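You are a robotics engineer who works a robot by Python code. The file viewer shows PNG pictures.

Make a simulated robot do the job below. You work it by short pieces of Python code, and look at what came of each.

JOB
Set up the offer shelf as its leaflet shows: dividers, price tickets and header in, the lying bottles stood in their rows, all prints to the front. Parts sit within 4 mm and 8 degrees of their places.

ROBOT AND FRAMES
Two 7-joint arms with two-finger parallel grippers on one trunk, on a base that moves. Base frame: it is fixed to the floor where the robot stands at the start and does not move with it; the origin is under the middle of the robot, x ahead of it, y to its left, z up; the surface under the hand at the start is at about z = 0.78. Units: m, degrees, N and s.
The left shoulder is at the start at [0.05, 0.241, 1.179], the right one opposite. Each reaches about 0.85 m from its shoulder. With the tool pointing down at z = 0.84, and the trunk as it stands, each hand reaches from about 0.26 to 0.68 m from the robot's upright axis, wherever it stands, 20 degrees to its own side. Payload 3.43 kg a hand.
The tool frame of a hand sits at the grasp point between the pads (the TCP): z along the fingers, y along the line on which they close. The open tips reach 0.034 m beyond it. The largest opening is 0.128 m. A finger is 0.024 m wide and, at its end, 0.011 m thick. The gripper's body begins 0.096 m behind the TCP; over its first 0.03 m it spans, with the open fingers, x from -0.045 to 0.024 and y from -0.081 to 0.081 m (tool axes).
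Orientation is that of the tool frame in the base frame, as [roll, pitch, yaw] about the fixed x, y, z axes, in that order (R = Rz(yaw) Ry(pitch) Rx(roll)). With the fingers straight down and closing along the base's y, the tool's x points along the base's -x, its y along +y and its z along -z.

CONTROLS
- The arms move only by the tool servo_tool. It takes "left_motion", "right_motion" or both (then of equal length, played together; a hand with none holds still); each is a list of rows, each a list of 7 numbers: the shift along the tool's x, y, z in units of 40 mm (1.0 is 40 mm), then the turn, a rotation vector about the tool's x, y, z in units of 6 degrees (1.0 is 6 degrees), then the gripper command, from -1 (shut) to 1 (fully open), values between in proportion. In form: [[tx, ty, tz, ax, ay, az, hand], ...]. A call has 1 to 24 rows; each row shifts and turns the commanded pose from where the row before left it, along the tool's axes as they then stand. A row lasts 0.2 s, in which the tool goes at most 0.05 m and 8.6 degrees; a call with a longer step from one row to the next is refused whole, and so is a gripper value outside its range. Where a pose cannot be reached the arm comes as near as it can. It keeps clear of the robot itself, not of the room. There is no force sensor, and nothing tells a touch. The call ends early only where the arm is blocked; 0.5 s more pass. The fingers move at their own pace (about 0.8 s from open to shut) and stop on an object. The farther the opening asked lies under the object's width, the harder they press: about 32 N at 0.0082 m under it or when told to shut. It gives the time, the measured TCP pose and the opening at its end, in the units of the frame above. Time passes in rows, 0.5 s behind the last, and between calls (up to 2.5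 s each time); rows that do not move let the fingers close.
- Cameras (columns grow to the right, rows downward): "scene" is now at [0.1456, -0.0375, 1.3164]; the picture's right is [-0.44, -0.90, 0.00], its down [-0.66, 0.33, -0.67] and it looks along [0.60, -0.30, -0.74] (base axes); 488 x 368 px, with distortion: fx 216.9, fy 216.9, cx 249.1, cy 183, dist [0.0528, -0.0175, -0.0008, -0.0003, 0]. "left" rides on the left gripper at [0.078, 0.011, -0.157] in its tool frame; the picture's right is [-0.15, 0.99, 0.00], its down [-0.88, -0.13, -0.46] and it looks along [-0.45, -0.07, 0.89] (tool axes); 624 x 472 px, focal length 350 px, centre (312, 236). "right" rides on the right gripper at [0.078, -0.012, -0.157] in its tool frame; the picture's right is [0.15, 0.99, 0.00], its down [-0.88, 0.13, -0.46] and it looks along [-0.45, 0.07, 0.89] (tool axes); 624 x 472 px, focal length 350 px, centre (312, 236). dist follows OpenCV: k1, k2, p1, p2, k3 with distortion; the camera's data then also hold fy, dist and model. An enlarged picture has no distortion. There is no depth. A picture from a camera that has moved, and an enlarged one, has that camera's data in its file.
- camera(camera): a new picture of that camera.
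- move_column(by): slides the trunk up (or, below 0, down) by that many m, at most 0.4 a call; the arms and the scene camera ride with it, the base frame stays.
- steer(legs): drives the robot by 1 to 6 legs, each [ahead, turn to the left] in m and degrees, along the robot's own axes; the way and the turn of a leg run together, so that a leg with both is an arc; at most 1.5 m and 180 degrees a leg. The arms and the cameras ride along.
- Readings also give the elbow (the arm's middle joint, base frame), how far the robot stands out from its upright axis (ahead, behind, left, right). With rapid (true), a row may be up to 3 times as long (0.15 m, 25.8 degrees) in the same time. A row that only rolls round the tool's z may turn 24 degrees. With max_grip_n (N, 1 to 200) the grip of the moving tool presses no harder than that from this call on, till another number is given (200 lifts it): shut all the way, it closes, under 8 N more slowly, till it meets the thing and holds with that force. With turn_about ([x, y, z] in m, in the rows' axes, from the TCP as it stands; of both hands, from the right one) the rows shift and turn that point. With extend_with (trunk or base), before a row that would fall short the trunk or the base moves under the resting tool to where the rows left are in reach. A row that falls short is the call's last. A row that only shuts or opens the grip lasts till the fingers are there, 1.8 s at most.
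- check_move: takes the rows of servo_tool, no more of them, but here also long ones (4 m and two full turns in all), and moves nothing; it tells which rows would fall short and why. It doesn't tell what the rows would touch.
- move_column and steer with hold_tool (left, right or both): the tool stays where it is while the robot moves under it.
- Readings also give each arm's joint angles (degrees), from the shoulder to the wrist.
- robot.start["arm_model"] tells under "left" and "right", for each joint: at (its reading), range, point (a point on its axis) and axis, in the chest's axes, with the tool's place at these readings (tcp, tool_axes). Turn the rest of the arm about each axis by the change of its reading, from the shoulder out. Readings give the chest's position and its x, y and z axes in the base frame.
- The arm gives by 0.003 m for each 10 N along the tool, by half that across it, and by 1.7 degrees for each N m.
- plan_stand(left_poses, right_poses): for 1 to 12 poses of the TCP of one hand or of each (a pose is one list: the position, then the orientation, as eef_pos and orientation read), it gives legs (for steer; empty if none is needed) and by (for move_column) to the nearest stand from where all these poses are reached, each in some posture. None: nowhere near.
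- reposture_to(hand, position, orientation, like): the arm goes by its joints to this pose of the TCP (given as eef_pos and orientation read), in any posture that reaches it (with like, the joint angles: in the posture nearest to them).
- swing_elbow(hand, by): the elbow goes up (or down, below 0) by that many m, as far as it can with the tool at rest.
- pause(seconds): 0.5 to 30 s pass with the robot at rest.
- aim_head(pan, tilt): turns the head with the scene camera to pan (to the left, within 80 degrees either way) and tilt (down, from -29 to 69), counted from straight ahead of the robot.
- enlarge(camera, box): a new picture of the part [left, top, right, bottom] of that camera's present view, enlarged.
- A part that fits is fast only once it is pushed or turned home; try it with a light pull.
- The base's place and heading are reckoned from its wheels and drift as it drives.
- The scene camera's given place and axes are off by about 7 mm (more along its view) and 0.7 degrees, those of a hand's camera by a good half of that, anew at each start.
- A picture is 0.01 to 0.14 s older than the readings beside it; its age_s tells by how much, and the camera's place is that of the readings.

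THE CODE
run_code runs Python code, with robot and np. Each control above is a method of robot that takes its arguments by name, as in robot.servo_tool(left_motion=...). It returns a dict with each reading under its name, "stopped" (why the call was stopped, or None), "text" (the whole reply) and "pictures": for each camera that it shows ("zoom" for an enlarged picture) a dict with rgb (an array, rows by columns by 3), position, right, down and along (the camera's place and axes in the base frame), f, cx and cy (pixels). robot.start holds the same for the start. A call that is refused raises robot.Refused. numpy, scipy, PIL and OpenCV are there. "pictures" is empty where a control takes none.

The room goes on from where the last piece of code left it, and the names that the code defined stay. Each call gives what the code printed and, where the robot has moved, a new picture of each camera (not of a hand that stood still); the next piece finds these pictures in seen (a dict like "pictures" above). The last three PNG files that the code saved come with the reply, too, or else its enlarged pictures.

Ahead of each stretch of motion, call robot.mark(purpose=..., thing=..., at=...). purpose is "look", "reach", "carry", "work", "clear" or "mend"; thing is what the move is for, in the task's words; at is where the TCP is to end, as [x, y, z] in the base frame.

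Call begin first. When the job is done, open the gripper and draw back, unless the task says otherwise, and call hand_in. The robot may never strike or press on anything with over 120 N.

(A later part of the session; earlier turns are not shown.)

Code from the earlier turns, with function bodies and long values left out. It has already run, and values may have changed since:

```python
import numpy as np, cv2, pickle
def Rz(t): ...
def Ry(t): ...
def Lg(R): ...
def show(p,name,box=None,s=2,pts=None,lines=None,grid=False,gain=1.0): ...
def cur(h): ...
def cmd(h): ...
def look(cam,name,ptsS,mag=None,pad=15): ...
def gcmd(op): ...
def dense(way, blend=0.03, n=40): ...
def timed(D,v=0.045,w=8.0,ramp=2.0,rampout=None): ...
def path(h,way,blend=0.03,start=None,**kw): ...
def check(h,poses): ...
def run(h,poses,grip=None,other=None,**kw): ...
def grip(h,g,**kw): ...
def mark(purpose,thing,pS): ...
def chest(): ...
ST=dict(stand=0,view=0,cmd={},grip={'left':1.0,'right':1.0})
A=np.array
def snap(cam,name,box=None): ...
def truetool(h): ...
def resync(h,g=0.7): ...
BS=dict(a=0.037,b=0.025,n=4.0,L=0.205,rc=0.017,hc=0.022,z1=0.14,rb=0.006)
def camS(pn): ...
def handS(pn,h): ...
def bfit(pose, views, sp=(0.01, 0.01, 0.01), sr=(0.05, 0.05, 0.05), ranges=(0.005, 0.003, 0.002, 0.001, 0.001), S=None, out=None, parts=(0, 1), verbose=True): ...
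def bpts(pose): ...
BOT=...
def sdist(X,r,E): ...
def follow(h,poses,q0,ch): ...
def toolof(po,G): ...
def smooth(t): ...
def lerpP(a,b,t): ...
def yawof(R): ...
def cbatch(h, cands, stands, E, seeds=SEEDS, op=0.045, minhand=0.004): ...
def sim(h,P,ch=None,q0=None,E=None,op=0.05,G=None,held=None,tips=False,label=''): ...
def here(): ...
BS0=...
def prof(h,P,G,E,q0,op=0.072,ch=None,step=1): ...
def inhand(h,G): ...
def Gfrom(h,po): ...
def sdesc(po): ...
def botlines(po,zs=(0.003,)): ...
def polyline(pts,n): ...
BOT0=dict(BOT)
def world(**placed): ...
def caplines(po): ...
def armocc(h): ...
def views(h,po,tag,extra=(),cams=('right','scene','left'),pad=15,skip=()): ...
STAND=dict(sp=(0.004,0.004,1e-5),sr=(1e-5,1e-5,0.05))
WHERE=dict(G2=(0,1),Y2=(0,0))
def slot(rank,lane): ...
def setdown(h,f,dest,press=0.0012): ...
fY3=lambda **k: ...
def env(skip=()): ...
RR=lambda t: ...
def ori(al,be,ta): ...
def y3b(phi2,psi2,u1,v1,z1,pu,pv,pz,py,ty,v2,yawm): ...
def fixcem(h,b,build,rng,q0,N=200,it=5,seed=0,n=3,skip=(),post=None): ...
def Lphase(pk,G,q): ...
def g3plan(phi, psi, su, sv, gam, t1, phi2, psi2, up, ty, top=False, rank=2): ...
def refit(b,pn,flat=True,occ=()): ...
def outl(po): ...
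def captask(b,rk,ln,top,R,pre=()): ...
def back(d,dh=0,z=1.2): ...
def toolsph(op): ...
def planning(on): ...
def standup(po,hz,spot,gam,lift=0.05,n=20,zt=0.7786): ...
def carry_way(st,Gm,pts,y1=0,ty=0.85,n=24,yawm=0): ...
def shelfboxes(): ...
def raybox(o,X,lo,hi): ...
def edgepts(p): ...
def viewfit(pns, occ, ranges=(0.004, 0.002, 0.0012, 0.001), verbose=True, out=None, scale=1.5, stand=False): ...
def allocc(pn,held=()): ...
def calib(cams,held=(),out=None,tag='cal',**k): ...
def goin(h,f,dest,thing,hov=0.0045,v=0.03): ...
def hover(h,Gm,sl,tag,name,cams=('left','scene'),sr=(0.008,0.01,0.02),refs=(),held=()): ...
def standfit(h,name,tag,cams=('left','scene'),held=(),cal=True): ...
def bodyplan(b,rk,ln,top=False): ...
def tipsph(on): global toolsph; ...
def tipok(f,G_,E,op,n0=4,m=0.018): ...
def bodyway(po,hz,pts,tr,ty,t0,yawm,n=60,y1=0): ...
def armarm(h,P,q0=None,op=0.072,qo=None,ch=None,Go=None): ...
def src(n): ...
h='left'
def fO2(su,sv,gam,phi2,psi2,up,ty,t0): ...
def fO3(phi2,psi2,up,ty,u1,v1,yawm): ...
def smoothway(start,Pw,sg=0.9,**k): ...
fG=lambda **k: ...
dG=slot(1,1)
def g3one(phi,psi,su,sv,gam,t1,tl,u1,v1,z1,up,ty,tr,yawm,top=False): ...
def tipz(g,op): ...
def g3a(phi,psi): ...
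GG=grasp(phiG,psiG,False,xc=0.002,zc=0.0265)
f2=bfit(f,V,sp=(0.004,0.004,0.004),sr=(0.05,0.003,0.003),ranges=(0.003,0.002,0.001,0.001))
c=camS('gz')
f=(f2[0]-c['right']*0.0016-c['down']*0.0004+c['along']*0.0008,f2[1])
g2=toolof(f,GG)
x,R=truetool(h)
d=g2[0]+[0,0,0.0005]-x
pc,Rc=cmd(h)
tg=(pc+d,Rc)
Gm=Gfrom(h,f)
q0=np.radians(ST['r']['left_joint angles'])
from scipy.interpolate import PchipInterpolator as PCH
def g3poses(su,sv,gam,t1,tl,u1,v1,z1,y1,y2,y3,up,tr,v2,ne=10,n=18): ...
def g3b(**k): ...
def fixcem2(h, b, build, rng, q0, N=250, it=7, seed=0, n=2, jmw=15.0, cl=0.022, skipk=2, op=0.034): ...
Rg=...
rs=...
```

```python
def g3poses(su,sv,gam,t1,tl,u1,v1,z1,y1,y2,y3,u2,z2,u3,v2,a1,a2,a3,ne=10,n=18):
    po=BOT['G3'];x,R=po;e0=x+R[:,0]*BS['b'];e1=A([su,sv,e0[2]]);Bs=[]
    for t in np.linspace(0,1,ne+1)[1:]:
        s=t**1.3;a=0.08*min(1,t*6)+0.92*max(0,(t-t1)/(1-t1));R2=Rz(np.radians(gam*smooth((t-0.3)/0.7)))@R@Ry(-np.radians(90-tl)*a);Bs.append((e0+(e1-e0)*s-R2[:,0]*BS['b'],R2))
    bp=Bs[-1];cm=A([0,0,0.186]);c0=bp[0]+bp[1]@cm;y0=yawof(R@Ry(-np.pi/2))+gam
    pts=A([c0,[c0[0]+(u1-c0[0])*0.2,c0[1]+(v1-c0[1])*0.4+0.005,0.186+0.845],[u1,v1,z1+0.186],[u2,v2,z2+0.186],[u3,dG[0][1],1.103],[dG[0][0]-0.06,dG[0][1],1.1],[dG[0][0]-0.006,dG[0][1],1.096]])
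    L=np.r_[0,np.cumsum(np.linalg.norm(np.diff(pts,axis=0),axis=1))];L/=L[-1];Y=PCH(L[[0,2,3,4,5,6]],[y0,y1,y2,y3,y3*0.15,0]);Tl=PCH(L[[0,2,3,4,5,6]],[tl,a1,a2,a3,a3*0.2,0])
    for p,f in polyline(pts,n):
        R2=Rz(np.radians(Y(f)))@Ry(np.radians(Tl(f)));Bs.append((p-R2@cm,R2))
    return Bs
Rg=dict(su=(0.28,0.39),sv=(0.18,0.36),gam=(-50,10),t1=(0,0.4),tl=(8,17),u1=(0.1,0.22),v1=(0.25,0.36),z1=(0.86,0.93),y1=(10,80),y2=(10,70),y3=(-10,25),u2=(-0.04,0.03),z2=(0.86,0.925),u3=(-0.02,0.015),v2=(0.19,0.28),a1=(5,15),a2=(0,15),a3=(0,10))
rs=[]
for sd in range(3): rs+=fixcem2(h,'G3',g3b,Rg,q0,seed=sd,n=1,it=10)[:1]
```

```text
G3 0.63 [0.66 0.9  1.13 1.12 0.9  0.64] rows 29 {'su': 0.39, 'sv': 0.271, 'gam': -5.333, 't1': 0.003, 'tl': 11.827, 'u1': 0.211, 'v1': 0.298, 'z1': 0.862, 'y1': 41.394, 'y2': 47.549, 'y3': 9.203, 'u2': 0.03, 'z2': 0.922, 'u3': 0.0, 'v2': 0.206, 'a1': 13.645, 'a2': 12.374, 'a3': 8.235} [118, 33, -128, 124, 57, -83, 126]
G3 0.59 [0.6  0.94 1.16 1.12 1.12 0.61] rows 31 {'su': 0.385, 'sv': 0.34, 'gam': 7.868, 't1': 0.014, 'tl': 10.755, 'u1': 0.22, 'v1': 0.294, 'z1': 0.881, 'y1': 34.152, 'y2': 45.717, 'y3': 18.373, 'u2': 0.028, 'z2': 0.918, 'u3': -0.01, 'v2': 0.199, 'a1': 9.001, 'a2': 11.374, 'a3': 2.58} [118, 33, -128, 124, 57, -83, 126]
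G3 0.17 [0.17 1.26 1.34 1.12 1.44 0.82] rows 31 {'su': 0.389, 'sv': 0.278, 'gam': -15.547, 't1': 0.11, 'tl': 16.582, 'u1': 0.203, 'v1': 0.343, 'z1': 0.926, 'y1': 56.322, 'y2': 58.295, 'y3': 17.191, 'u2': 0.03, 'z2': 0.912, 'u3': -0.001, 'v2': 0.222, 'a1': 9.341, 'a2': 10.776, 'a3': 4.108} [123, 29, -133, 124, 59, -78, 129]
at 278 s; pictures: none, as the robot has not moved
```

```python
rs=[]
for sd in range(3): rs+=fixcem2(h,'G3',g3b,Rg,q0,seed=sd+5,n=1,it=10,jmw=6.5)[:1]
r=max(rs,key=lambda r:r[0]);P,B=g3b(**r[2]);prof(h,P[:-1],Gm,env(['G3']),q0,op=0.034);print(check(h,P[1:]))
```

```text
G3 0.81 [0.81 1.09 0.82 1.12 1.16 0.85] rows 28 {'su': 0.38, 'sv': 0.304, 'gam': 8.652, 't1': 0.019, 'tl': 16.218, 'u1': 0.162, 'v1': 0.305, 'z1': 0.868, 'y1': 46.119, 'y2': 41.874, 'y3': 3.062, 'u2': 0.027, 'z2': 0.92, 'u3': 0.011, 'v2': 0.204, 'a1': 9.804, 'a2': 9.241, 'a3': 5.718} [115, 35, -124, 124, 55, -86, 124]
G3 0.29 [0.31 1.26 0.81 1.12 1.4  0.57] rows 32 {'su': 0.341, 'sv': 0.265, 'gam': -46.313, 't1': 0.219, 'tl': 15.763, 'u1': 0.163, 'v1': 0.341, 'z1': 0.918, 'y1': 59.926, 'y2': 50.648, 'y3': 10.137, 'u2': 0.01, 'z2': 0.906, 'u3': -0.011, 'v2': 0.216, 'a1': 5.253, 'a2': 7.926, 'a3': 4.393} [122, 30, -132, 124, 59, -79, 128]
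G3 1.02 [1.   1.23 1.19 1.12 1.21 1.02] rows 30 {'su': 0.376, 'sv': 0.26, 'gam': -5.122, 't1': 0.043, 'tl': 17.0, 'u1': 0.198, 'v1': 0.264, 'z1': 0.882, 'y1': 27.473, 'y2': 50.854, 'y3': 19.017, 'u2': 0.03, 'z2': 0.921, 'u3': 0.003, 'v2': 0.246, 'a1': 11.867, 'a2': 15.0, 'a3': 5.197} [117, 34, -126, 124, 56, -84, 125]
0 [0.326 0.017 0.825] hand   8 tip    table  held   1 table  tilt 90 arm  34 jm 26 [61, 41, -80, 32, 138, -41, 75]
1 [0.329 0.032 0.851] hand  27 body   panel  held   2 table  tilt 83 arm  35 jm 36 [69, 47, -90, 44, 128, -39, 91]
2 [0.332 0.051 0.882] hand  27 body   panel  held   4 table  tilt 73 arm  37 jm 45 [80, 50, -102, 52, 116, -42, 106]
3 [0.337 0.075 0.903] hand  28 body   panel  held   4 table  tilt 66 arm  37 jm 40 [86, 52, -107, 56, 109, -48, 112]
4 [0.343 0.101 0.923] hand  31 body   panel  held   5 table  tilt 59 arm  35 jm 36 [92, 53, -111, 59, 104, -54, 116]
5 [0.349 0.128 0.94 ] hand  35 body   panel  held   5 table  tilt 52 arm  35 jm 33 [96, 54, -114, 60, 99, -60, 117]
6 [0.356 0.155 0.955] hand  35 cam    hdr    held   5 table  tilt 45 arm  37 jm 31 [100, 54, -116, 62, 95, -65, 117]
7 [0.362 0.184 0.968] hand  34 cam    hdr    held   5 table  tilt 38 arm  39 jm 28 [103, 55, -119, 63, 91, -70, 117]
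8 [0.368 0.214 0.977] hand  33 cam    hdr    held   4 table  tilt 31 arm  40 jm 25 [106, 56, -122, 65, 86, -74, 116]
9 [0.372 0.245 0.984] hand  32 cam    hdr    held   3 table  tilt 24 arm  40 jm 22 [108, 57, -125, 68, 82, -77, 116]
10 [0.376 0.278 0.988] hand  34 cam    panel  held   2 table  tilt 17 arm  40 jm 19 [110, 59, -128, 71, 76, -80, 117]
11 [0.354 0.277 1.021] hand  28 cam    panel  held  35 table  tilt 15 arm  50 jm 18 [118, 66, -129, 86, 71, -82, 110]
12 [0.332 0.277 1.053] hand  52 cam    hdr    held  67 table  tilt 14 arm  80 jm 18 [126, 72, -129, 96, 67, -86, 102]
13 [0.293 0.274 1.062] hand  47 body   hdr    held  60 Y1c    tilt 13 arm 106 jm 18 [130, 77, -129, 108, 64, -89, 100]
14 [0.255 0.27  1.071] hand  45 body   hdr    held  50 panel  tilt 12 arm 136 jm 19 [133, 81, -128, 118, 63, -92, 99]
15 [0.217 0.266 1.08 ] hand  56 finger panel  held  39 tray   tilt 12 arm 159 jm 18 [135, 82, -127, 126, 65, -96, 100]
16 [0.179 0.262 1.089] hand  60 finger panel  held  35 tray   tilt 12 arm 183 jm 12 [136, 81, -125, 132, 68, -100, 106]
17 [0.141 0.257 1.099] hand  67 tip    panel  held  31 tray   tilt 12 arm 206 jm  8 [137, 75, -123, 136, 74, -104, 117]
18 [0.104 0.251 1.108] hand  88 tip    panel  held  27 tray   tilt 13 arm 227 jm  7 [136, 67, -120, 137, 84, -107, 132]
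19 [0.067 0.246 1.117] hand 106 tip    Y3c    held  25 Y3     tilt 14 arm 250 jm  7 [136, 59, -117, 137, 94, -108, 147]
20 [0.029 0.241 1.126] hand 116 tip    Y3c    held  33 tray   tilt 15 arm 277 jm  7 [137, 52, -114, 137, 103, -108, 159]
21 [0.012 0.214 1.129] hand 109 tip    Y3c    held  28 tray   tilt 15 arm 277 jm  8 [135, 44, -112, 133, 106, -107, 162]
22 [0.007 0.176 1.128] hand 100 tip    Y3c    held  25 tray   tilt 14 arm 269 jm 10 [132, 37, -112, 128, 105, -105, 160]
23 [0.    0.138 1.126] hand 102 tip    Y3c    held  24 tray   tilt 12 arm 264 jm 11 [130, 31, -111, 123, 102, -104, 156]
24 [-0.006  0.101  1.125] hand 109 tip    Y3c    held  22 tray   tilt 10 arm 254 jm 12 [128, 25, -110, 119, 98, -103, 150]
25 [-0.012  0.065  1.123] hand 114 tip    Y3c    held  20 tray   tilt  7 arm 248 jm 14 [126, 20, -110, 116, 94, -101, 143]
26 [-0.001  0.045  1.121] hand 109 tip    Y3c    held  18 tray   tilt  4 arm 246 jm 18 [126, 21, -112, 118, 85, -97, 133]
27 [0.038 0.048 1.117] hand  86 tip    Y3c    held  15 Y3     tilt  1 arm 244 jm 19 [127, 30, -116, 125, 74, -92, 122]
28 [0.077 0.049 1.113] hand  79 tip    G2c    held  13 G2     tilt  0 arm 228 jm 21 [127, 36, -119, 123, 69, -88, 115]
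err 3.8950829134652244e-05
every row is in reach
at 278 s; pictures: scene
```

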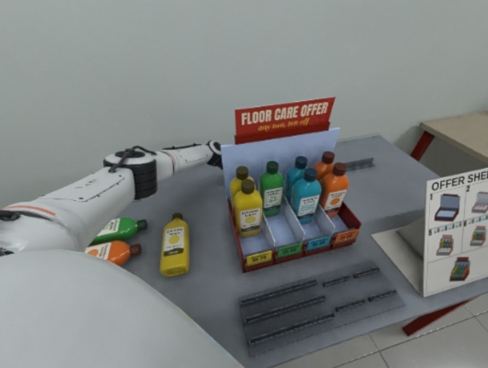

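```python
pg=r[2];Bs=g3poses(**pg,ne=40,n=54);Pa=[toolof(b,Gm) for b in Bs[:40]]
T=timed(dense([cmd(h)]+Pa,0,n=3),v=0.032,w=7,ramp=2.5,rampout=2);print(len(T),check(h,T));sim(h,T[1:],E=env(['G3']),op=0.034,tips=True)
ST['inhand']=['G3'];sl=dG
mark('carry','green bottle',toolof(sl,Gm)[0])
run(h,T,-1)
po=inhand(h,Gm);BOT['G3']=po;print(sdesc(po))
calib(['scene'],held=[po])
V=views(h,po,'g3c',skip=['G3'],cams=('left','scene'))
f=bfit(po,V,sp=(0.003,0.003,0.003),sr=(0.03,0.03,0.03),out='a');print(sdesc(f))
```

```text
13 every row is in reach
 n 12 err 0.0000 q [109, 59, -127, 71, 76, -80, 117] {'arm': (0.032, ('fore', 'panel', 1)), 'hand': (0.0255, ('tip', 'table', 0)), 'self': (0.3517, 11), 'jm': (19.7195, (3, 11)), 'ext': (0.0268, 0)}
left t=281.5 S [0.3746 0.2778 0.989 ] err mm [-1.4  0.   1.3] deg [0.15 0.11 0.12] open 0.0322 q [107.5, 59.7, -123.0, 71.8, 74.1, -82.8, 116.8] elbow [0.11 0.44 1.26] chest [0.1594, 0.0226, 1.2183]
bottom [0.3663 0.238  0.7885] rot(u,v,z) deg [-10.15  14.84  69.29]
viewfit ['cals'] n [240] med 0.14 [-0.2  0.   0.  -0.8  0.2 -0.7]
fit n 144 med mm 0.31 d mm [ 4.  -2.3 -0.4] deg [-0.38 -1.51 -1.13]
bottom [0.3712 0.2428 0.7862] rot(u,v,z) deg [-9.69 13.17 68.31]
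at 282 s; pictures: scene, left, a.png
```

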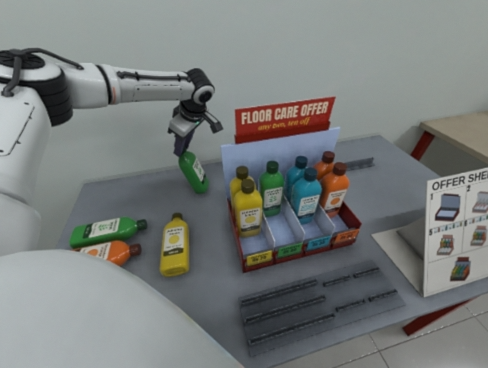

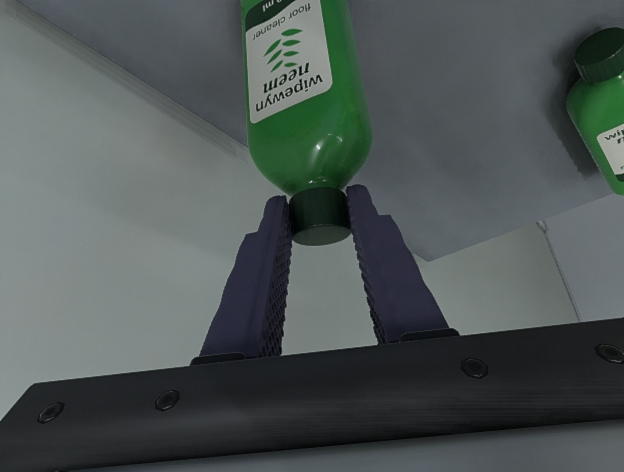

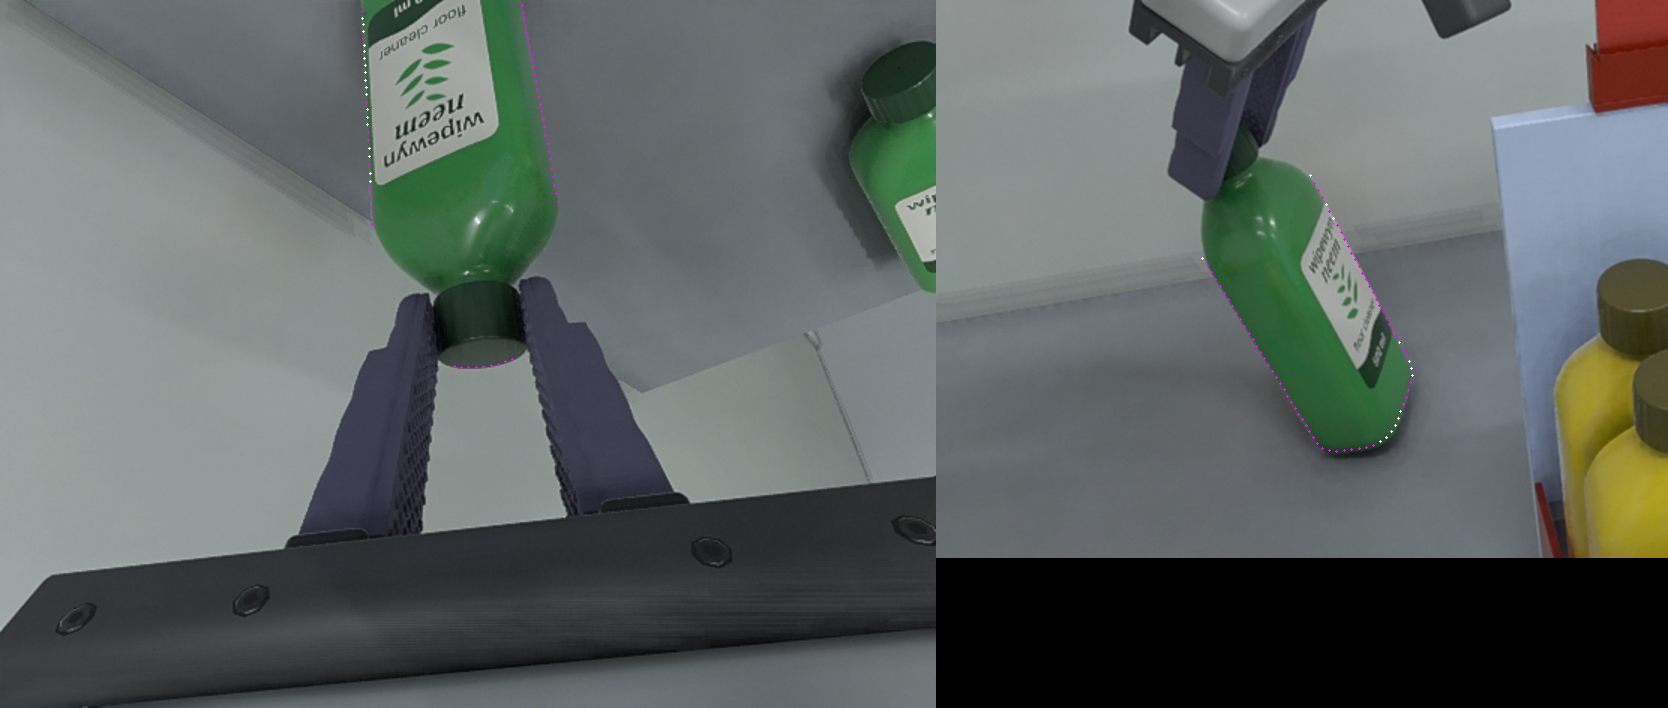

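```python
Gm=Gfrom(h,lerpP(po,f,0.4));resync(h,1.0)
Bc=[b for b in Bs[40:]];k=[i for i,b in enumerate(Bc) if abs(b[0][1]-dG[0][1])<0.02 and b[0][0]>0.04][0];Bc=Bc[:k];Bc.append((A([0.046,dG[0][1],0.913]),np.eye(3)))
T=smoothway(cmd(h),[toolof(b,Gm) for b in Bc[1:]],sg=1.2,v=0.042,w=7.5,ramp=2.5,rampout=3.5);print(len(T),check(h,T))
q0=np.radians(ST['r']['left_joint angles']);prof(h,T,Gm,env(['G3']),q0,op=0.034,step=2);print(armarm(h,T,op=0.034))
```

```text
23 every row is in reach
0 [0.372 0.278 0.993] hand  31 cam    panel  held   6 table  tilt 16 arm  39 jm 24 [109, 61, -123, 74, 74, -83, 116]
2 [0.354 0.277 1.021] hand  28 cam    hdr    held  35 table  tilt 15 arm  51 jm 24 [115, 67, -123, 85, 69, -85, 109]
4 [0.314 0.276 1.057] hand  60 body   hdr    held  69 Y1c    tilt 14 arm  90 jm 25 [123, 75, -122, 101, 65, -89, 100]
6 [0.239 0.269 1.075] hand  48 body   hdr    held  43 panel  tilt 12 arm 146 jm 20 [129, 82, -121, 121, 64, -95, 98]
8 [0.161 0.26  1.094] hand  62 tip    panel  held  33 tray   tilt 12 arm 193 jm 10 [131, 79, -118, 134, 71, -103, 110]
10 [0.088 0.249 1.112] hand 100 tip    panel  held  26 Y3     tilt 14 arm 235 jm  5 [132, 65, -113, 137, 88, -110, 138]
12 [0.017 0.229 1.129] hand 115 tip    Y3c    held  32 tray   tilt 15 arm 272 jm  4 [132, 49, -108, 135, 106, -111, 163]
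14 [0.002 0.15  1.127] hand 102 tip    Y3c    held  24 tray   tilt 13 arm 253 jm  7 [127, 34, -107, 124, 102, -108, 158]
16 [-0.01   0.084  1.125] hand 112 tip    Y3c    held  21 tray   tilt  8 arm 235 jm 10 [124, 23, -107, 117, 95, -105, 147]
18 [-0.005  0.048  1.121] hand 112 tip    Y3c    held  19 tray   tilt  4 arm 230 jm 13 [123, 21, -108, 116, 87, -102, 135]
20 [0.016 0.048 1.119] hand  96 tip    Y3c    held  17 tray   tilt  1 arm 234 jm 18 [124, 28, -110, 123, 78, -97, 126]
22 [0.026 0.049 1.117] hand  91 tip    Y3c    held  16 tray   tilt  0 arm 236 jm 18 [125, 30, -111, 126, 74, -95, 122]
err 1.9414217169655606e-06
(0.218, 'body', 'tip', 18)
at 282 s; pictures: scene
```

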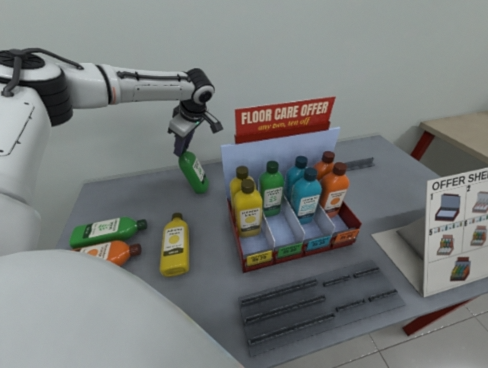

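```python
run(h,T,-1);BOT['G3']=inhand(h,Gm)
f=hover(h,Gm,sl,'g3d','G3',cams=('left','scene','right'),sr=(0.015,0.02,0.025))
```

```text
left t=286.6 S [0.0247 0.0476 1.1154] err mm [-0.9 -1.8 -1.5] deg [0.15 0.18 0.02] open 0.0322 q [132.5, 26.5, -120.2, 125.4, 78.1, -86.6, 124.5] elbow [0.04 0.32 1.41] chest [0.1584, 0.0231, 1.2213]
viewfit ['call'] n [71] med 0.14 [ 1.   0.8 -0.5 -0.8  1.  -0.8]
viewfit ['cals'] n [211] med 0.1 [-0.   0.2 -0.2 -0.4  0.1  0. ]
viewfit ['calr'] n [190] med 0.08 [ 0.8  0.  -0.2 -0.2  2.7 -0.4]
  g3dl off [-58.   -1.6  91.5] cap [-58.3  -0.9  91.5] n 49
  g3ds off [-55.6  -3.2  92. ] cap [-57.4  -1.   92. ] n 41
  g3dr off [-55.2  -4.1  91.5] cap [-58.6  -2.3  91.4] n 54
fit n 145 med mm 0.35 d mm [ 2.7 -1.9 -0.1] deg [-1.   -1.42  1.  ]
kin off [-59.3  -0.1  91.5] [0.16 0.23 0.09] 
 bottom [0.0487 0.0388 0.911 ] rot(u,v,z) deg [-0.83 -1.18  1.08] off mm [-54.1  -3.7  91.4] cap [-58.2  -0.8  91.3] sd [0.3 0.3 0.4]
at 287 s; pictures: scene, left, a.png
```

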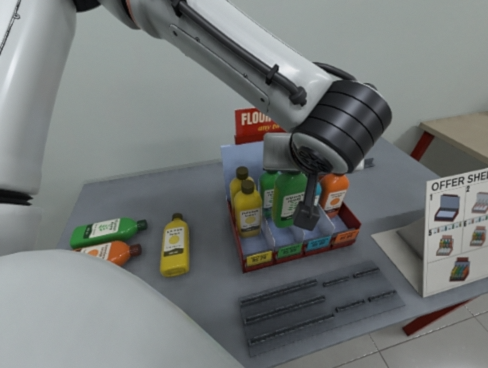

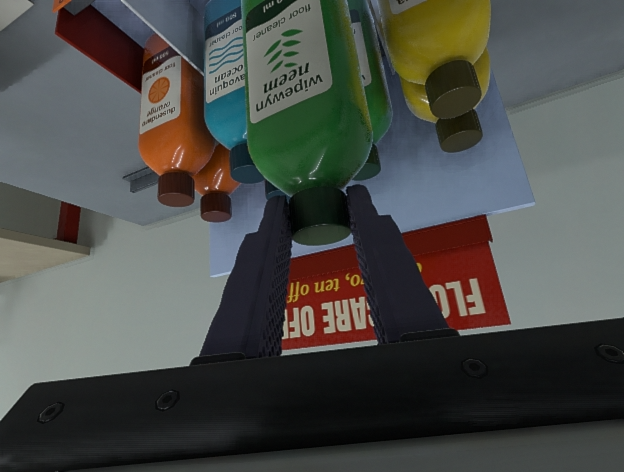

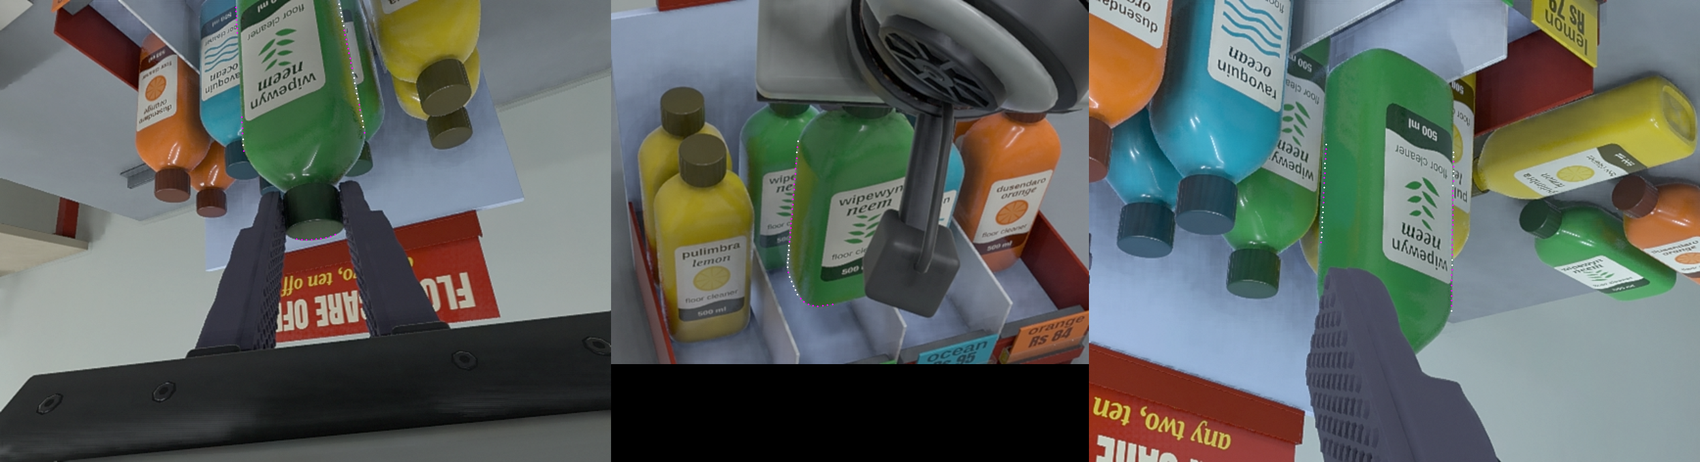

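```python
po=inhand(h,Gm);fm=lerpP(po,f,0.82);Gm=Gfrom(h,fm);print(sdesc(fm))
resync(h,1.0);Rd=sl[1]@fm[1].T;pc,Rc=cmd(h);tg=(sl[0]+[0,0,0.0045]+Rd@(pc-fm[0]),Rd@Rc);dz=pc[2]-tg[0][2]
way=[(A([pc[0]+0.018,tg[0][1],pc[2]-0.002]),tg[1]),(A([tg[0][0]-0.004,tg[0][1],pc[2]-0.022]),tg[1]),tg]
T=path(h,way,blend=0.015,v=0.026,ramp=2,rampout=2.5);print(len(T));sim(h,T,E=env(['G3']),op=0.034,tips=True)
run(h,T,-1)
f=hover(h,Gm,sl,'g3e','G3',cams=('left','scene','right'))
```

```text
bottom [0.0478 0.0395 0.911 ] rot(u,v,z) deg [-0.65 -0.93  0.9 ]
7
 n 7 err 0.0000 q [122, 32, -131, 123, 61, -79, 125] {'arm': (0.1931, ('fore', 'hdr', 6)), 'hand': (0.0229, ('tip', 'G2c', 6)), 'self': (0.0709, 0), 'jm': (16.3099, (3, 6)), 'ext': (0.2847, 6)}
left t=288.3 S [0.0824 0.0498 1.0282] err mm [-0.8  1.1 -0.8] deg [-0.45 -0.36  0.01] open 0.0322 q [119.4, 33.9, -127.2, 123.5, 59.4, -81.8, 123.5] elbow [0.08 0.32 1.34] chest [0.1586, 0.0228, 1.2184]
viewfit ['call'] n [48] med 0.06 [ 0.2 -0.  -0.1 -0.   0.1  0.2]
viewfit ['cals'] n [196] med 0.1 [ 0.1  0.1 -0.1 -0.4 -0.   0. ]
viewfit ['calr'] n [190] med 0.08 [ 0.8  0.  -0.2 -0.2  2.8 -0.5]
  g3el off [-0.1 -0.9  4.7] cap [-1.5  0.5  4.7] n 44
  g3es off [ 1.4 -1.2  4.3] cap [-0.1  0.3  4.3] n 1
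  g3er off [ 1.3 -1.7  4.3] cap [-0.1 -0.1  4.3] n 9
fit n 54 med mm 0.27 d mm [-0.1  0.4  0.1] deg [ 0.11  0.06 -0.09]
kin off [ 1.2 -1.6  4.3] [-0.46 -0.41 -0.07] 
 bottom [0.1039 0.0414 0.824 ] rot(u,v,z) deg [-0.35 -0.36 -0.16] off mm [ 1.1 -1.1  4.4] cap [-0.2  0.1  4.4] sd [0.8 0.3 0.5]
at 288 s; pictures: scene, left, a.png
```

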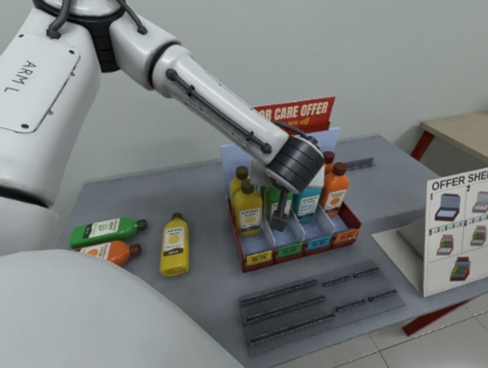

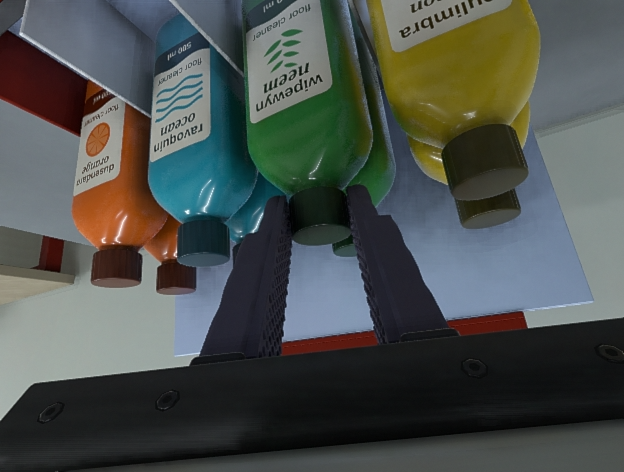

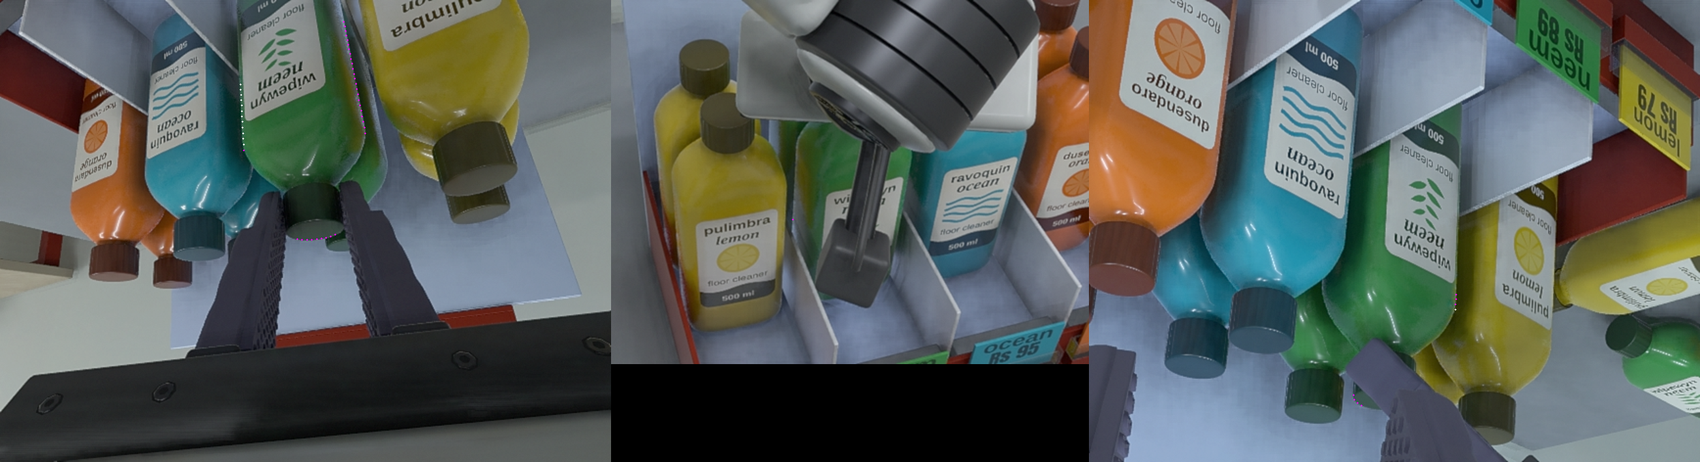

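```python
fm=(sl[0]+A([0.0008,-0.001,0.0040]),f[1])
setdown(h,fm,sl,press=0.0012)
po=inhand(h,Gm);print('kin',((po[0]-sl[0])*1000).round(1),np.degrees(Lg(po[1])).round(2))
mark('clear','green bottle',cur(h)[0]-cur(h)[1][:,2]*0.05)
grip(h,gcmd(0.048))
WHERE['G3']=(1,1);BOT0['G3']=slot(1,1);ST['inhand']=[];world()
f=standfit(h,'G3','g3f',cams=('left','right'))
```

```text
left t=289.1 S [0.0845 0.0487 1.0249] err mm [ 1.6 -0.7  1.7] deg [ 0.06 -0.29  0.09] open 0.0322 q [118.8, 33.6, -127.3, 122.9, 59.3, -81.7, 123.4] elbow [0.09 0.32 1.34] chest [0.1585, 0.023, 1.2184]
kin [ 3.3 -1.2  0.9] [-0.06 -0.35  0.19]
left t=290.0 S [0.084  0.0496 1.0236] err mm [1.2 0.2 0.4] deg [0.17 0.2  0.02] open 0.0485 q [118.8, 33.9, -127.2, 122.7, 59.6, -81.3, 122.9] elbow [0.09 0.32 1.34] chest [0.1582, 0.0233, 1.2184]
viewfit ['call'] n [37] med 0.03 [-0.  -0.2  0.2  0.   0.1  0.4]
viewfit ['calr'] n [191] med 0.09 [ 0.8  0.3 -0.2 -1.1  2.7 -0.7]
  g3fl [2.3 0.2 0. ] 58
  g3fr [ 2.6 -2.   0. ] 9
fit n 69 med mm 0.37 d mm [ 3.5 -0.2  0. ] deg [ 0.    0.   -0.05]
off [ 3.5 -0.2  0. ] yaw -0.1
at 290 s; pictures: scene, left, a.png
```

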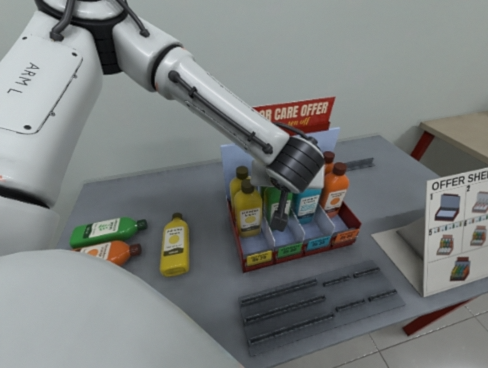

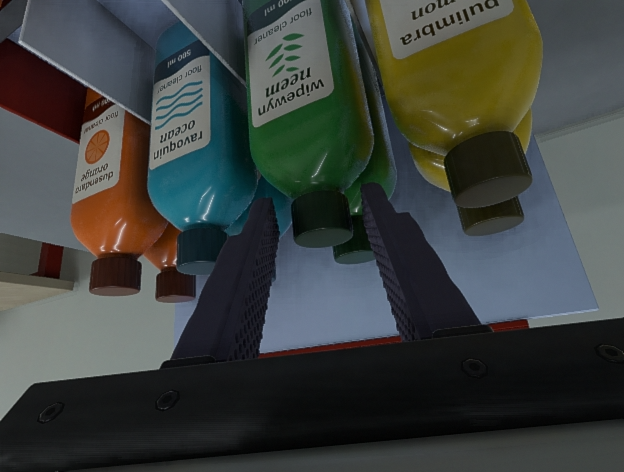

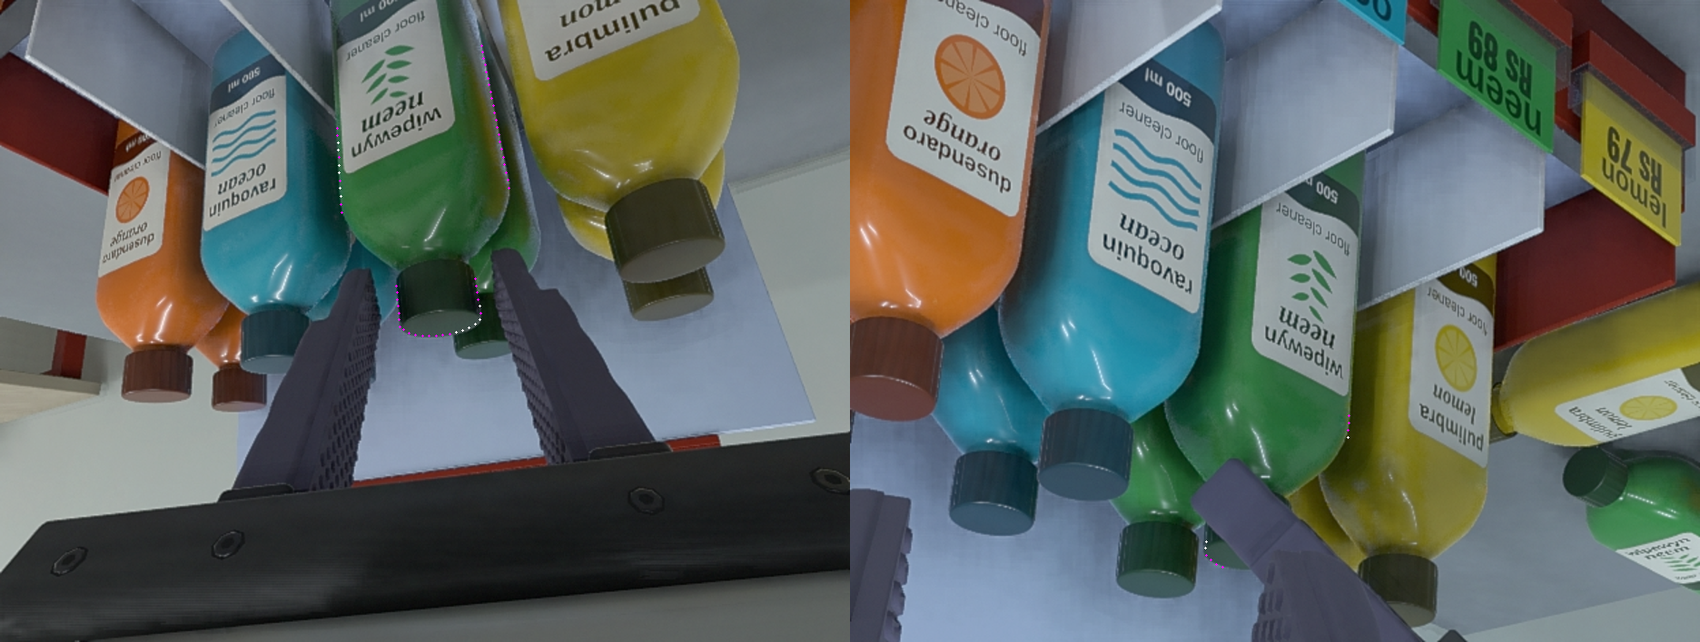

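```python
snap('left','lz',[60,110,560,320]);
L=[l for n in('Y3','G3','B2','O2') for l in caplines(slot(*WHERE[n]))]
show('lz','b',s=2.6,gain=1.8,lines=L)
o=handS('lz','left')
for n in('Y3','G3','B2','O2','Y2'):
    s_=slot(*WHERE[n])
    try:
        ff=bfit(s_,{'lz':o+[bpts(BOT[k]) for k in WHERE if WHERE[k][0]>WHERE[n][0]]},ranges=(0.003,0.002,0.001,0.001),verbose=False,parts=(1,),**STAND);print(n,((ff[0]-s_[0])*1000).round(1),len(bfit.T[0][2]),(bfit.sd[:2]*1000).round(1))
    except Exception as e: print(n,e)
look('right','rz',np.vstack([bpts(slot(1,j)) for j in range(4)]),pad=0);show('rz','c',s=2.4,gain=1.6,lines=L+[l for n in('Y3','G3','B2','O2') for l in botlines(slot(*WHERE[n]),zs=(0.09,))])
```

```text
Y3 [ 2.6 -0.1  0. ] 43 [0.8 0.2]
G3 [ 4.3 -0.6  0. ] 33 [1.1 0.6]
B2 [1.8 0.3 0. ] 10 [2.3 2.4]
O2 [ 1.7  0.9 -0. ] 27 [0.9 1.3]
Y2 [0.9 0.6 0. ] 29 [1.2 0.3]
at 290 s; pictures: b.png, c.png
```

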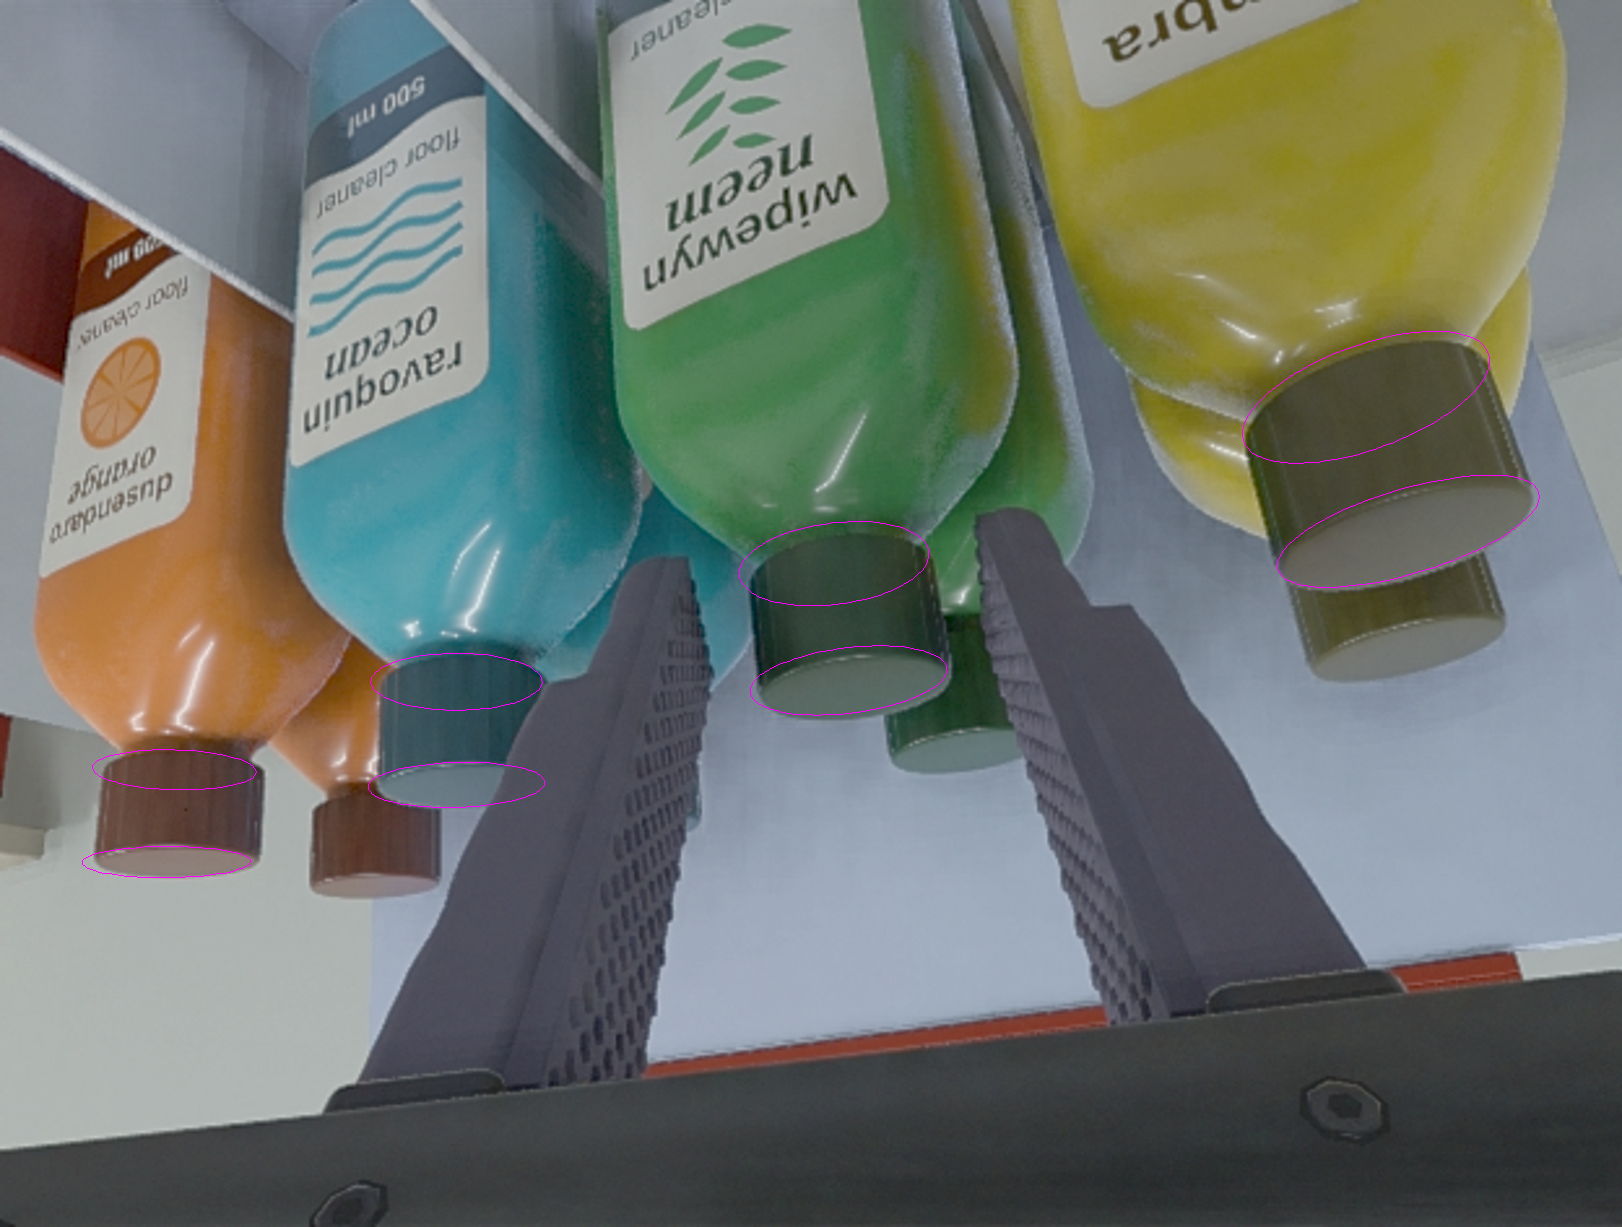

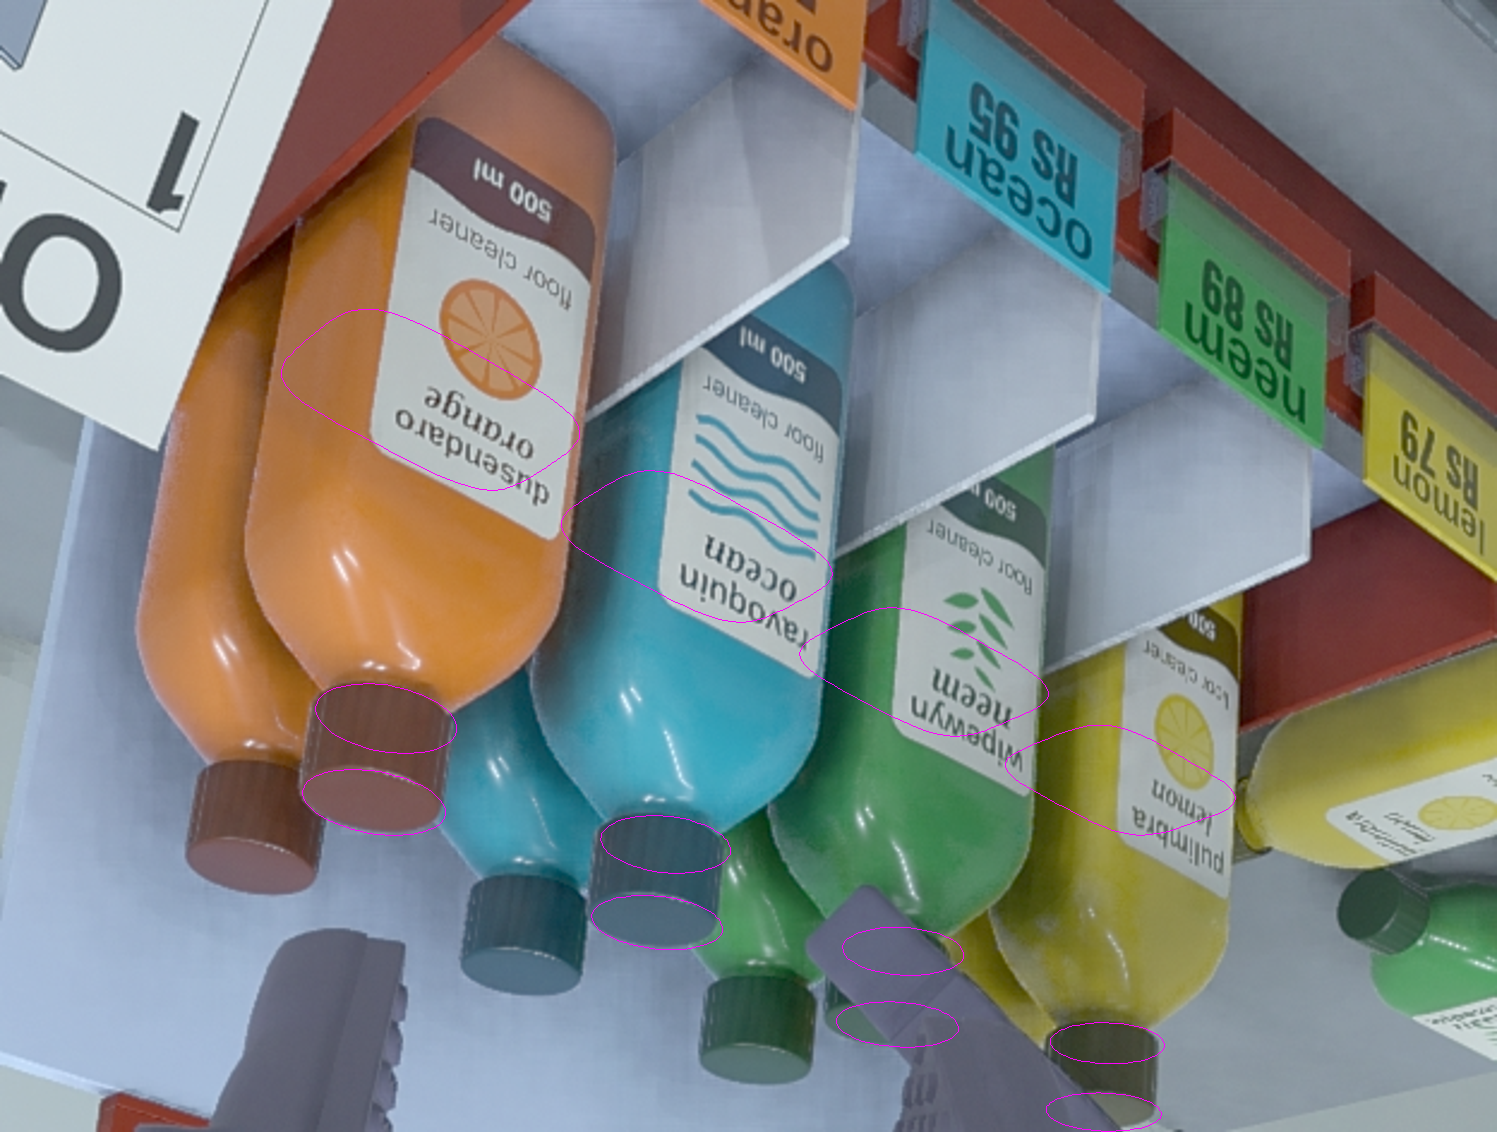

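```python
g3=(sl[0]+A([0.0027,-0.0006,0]),np.eye(3))
mark('mend','green bottle',cur(h)[0]-[0.0027,0,0])
grip(h,-1)
snap('left','lz',[60,110,560,320]);o=handS('lz','left')
rel={}
for n in('Y3','G3','O2'):
    s_=slot(*WHERE[n]);ff=bfit(s_,{'lz':o},ranges=(0.004,0.002,0.001,0.001),verbose=False,parts=(1,),**STAND);print(n,((ff[0]-s_[0])*1000).round(1),len(bfit.T[0][2]))
Gm=Gfrom(h,g3);resync(h,1.0);pc,Rc=cmd(h)
run(h,[(pc+[0,0,0.003],Rc),(pc+[-0.0027,0.0006,0.002],Rc)],-1)
po=inhand(h,Gm);print('kin',((po[0]-sl[0])*1000).round(1),np.degrees(Lg(po[1])).round(2))
f=hover(h,Gm,sl,'g3g','G3',cams=('left','right'))
```

```text
Traceback (most recent call last):
  File "code256", line 2, in <module>
    mark('mend','green bottle',cur(h)[0]-[0.0027,0,0])
                               ~~~^^^
TypeError: 'tuple' object is not callable
at 290 s; pictures: none, as the robot has not moved
```

```python
g3pose=g3
s=open('lib1.py').read();i=s.find('def g3');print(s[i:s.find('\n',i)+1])
exec(s[i:s.find('\n',i)+1]);print(cur(h)[0])
```

```text
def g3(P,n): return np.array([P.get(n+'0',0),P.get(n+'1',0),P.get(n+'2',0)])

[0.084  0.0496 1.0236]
at 290 s; pictures: none, as the robot has not moved
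```

```python
mark('mend','green bottle',cur(h)[0]-[0.0027,0,0])
grip(h,-1)
snap('left','lz',[60,110,560,320]);o=handS('lz','left')
for n in('Y3','G3','O2'):
    s_=slot(*WHERE[n]);ff=bfit(s_,{'lz':o},ranges=(0.004,0.002,0.001,0.001),verbose=False,parts=(1,),**STAND);print(n,((ff[0]-s_[0])*1000).round(1),len(bfit.T[0][2]))
Gm=Gfrom(h,g3pose);resync(h,1.0);pc,Rc=cmd(h)
run(h,[(pc+[0,0,0.003],Rc),(pc+[-0.0027,0.0006,0.0025],Rc)],-1)
po=inhand(h,Gm);print('kin',((po[0]-sl[0])*1000).round(1),np.degrees(Lg(po[1])).round(2))
f=hover(h,Gm,sl,'g3g','G3',cams=('left','right'))
```

```text
left t=291.2 S [0.0831 0.0489 1.0249] err mm [ 0.3 -0.6  1.7] deg [ 0.16 -0.01  0.19] open 0.0323 q [118.8, 33.9, -127.2, 122.7, 59.7, -81.4, 122.9] elbow [0.08 0.32 1.34] chest [0.1586, 0.0227, 1.2182]
Y3 [ 3.3 -0.7  0. ] 41
G3 [ 4.6 -2.2  0. ] 11
O2 [ 1.8 -1.2  0. ] 27
left t=292.0 S [0.0816 0.0486 1.026 ] err mm [ 1.2 -0.8 -1.4] deg [ 0.14  0.16 -0.23] open 0.0323 q [118.8, 33.6, -126.8, 122.9, 60.2, -81.8, 123.0] elbow [0.08 0.32 1.34] chest [0.1587, 0.0225, 1.2192]
kin [ 0.6 -0.4  1. ] [ 0.14  0.16 -0.23]
viewfit ['call'] n [46] med 0.22 [ 1.2  1.  -0.2 -1.1  0.4  0.6]
viewfit ['calr'] n [190] med 0.09 [ 0.4 -0.1 -0.2  0.   1.6 -0.6]
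  g3gl off [-0.9  1.   1.3] cap [-0.2 -0.1  1.3] n 40
  g3gr off [0.1 0.6 0.2] cap [ 0.9 -0.4  0.2] n 10
fit n 51 med mm 0.25 d mm [-0.  -0.5  0.6] deg [ 0.16  0.07 -0.06]
kin off [0.  1.1 0.4] [ 0.21  0.16 -0.21] 
 bottom [0.1027 0.0434 0.8206] rot(u,v,z) deg [ 0.37  0.23 -0.28] off mm [-0.1  0.9  1. ] cap [ 0.7 -0.4  1. ] sd [0.8 0.3 0.6]
at 292 s; pictures: scene, left, a.png
```

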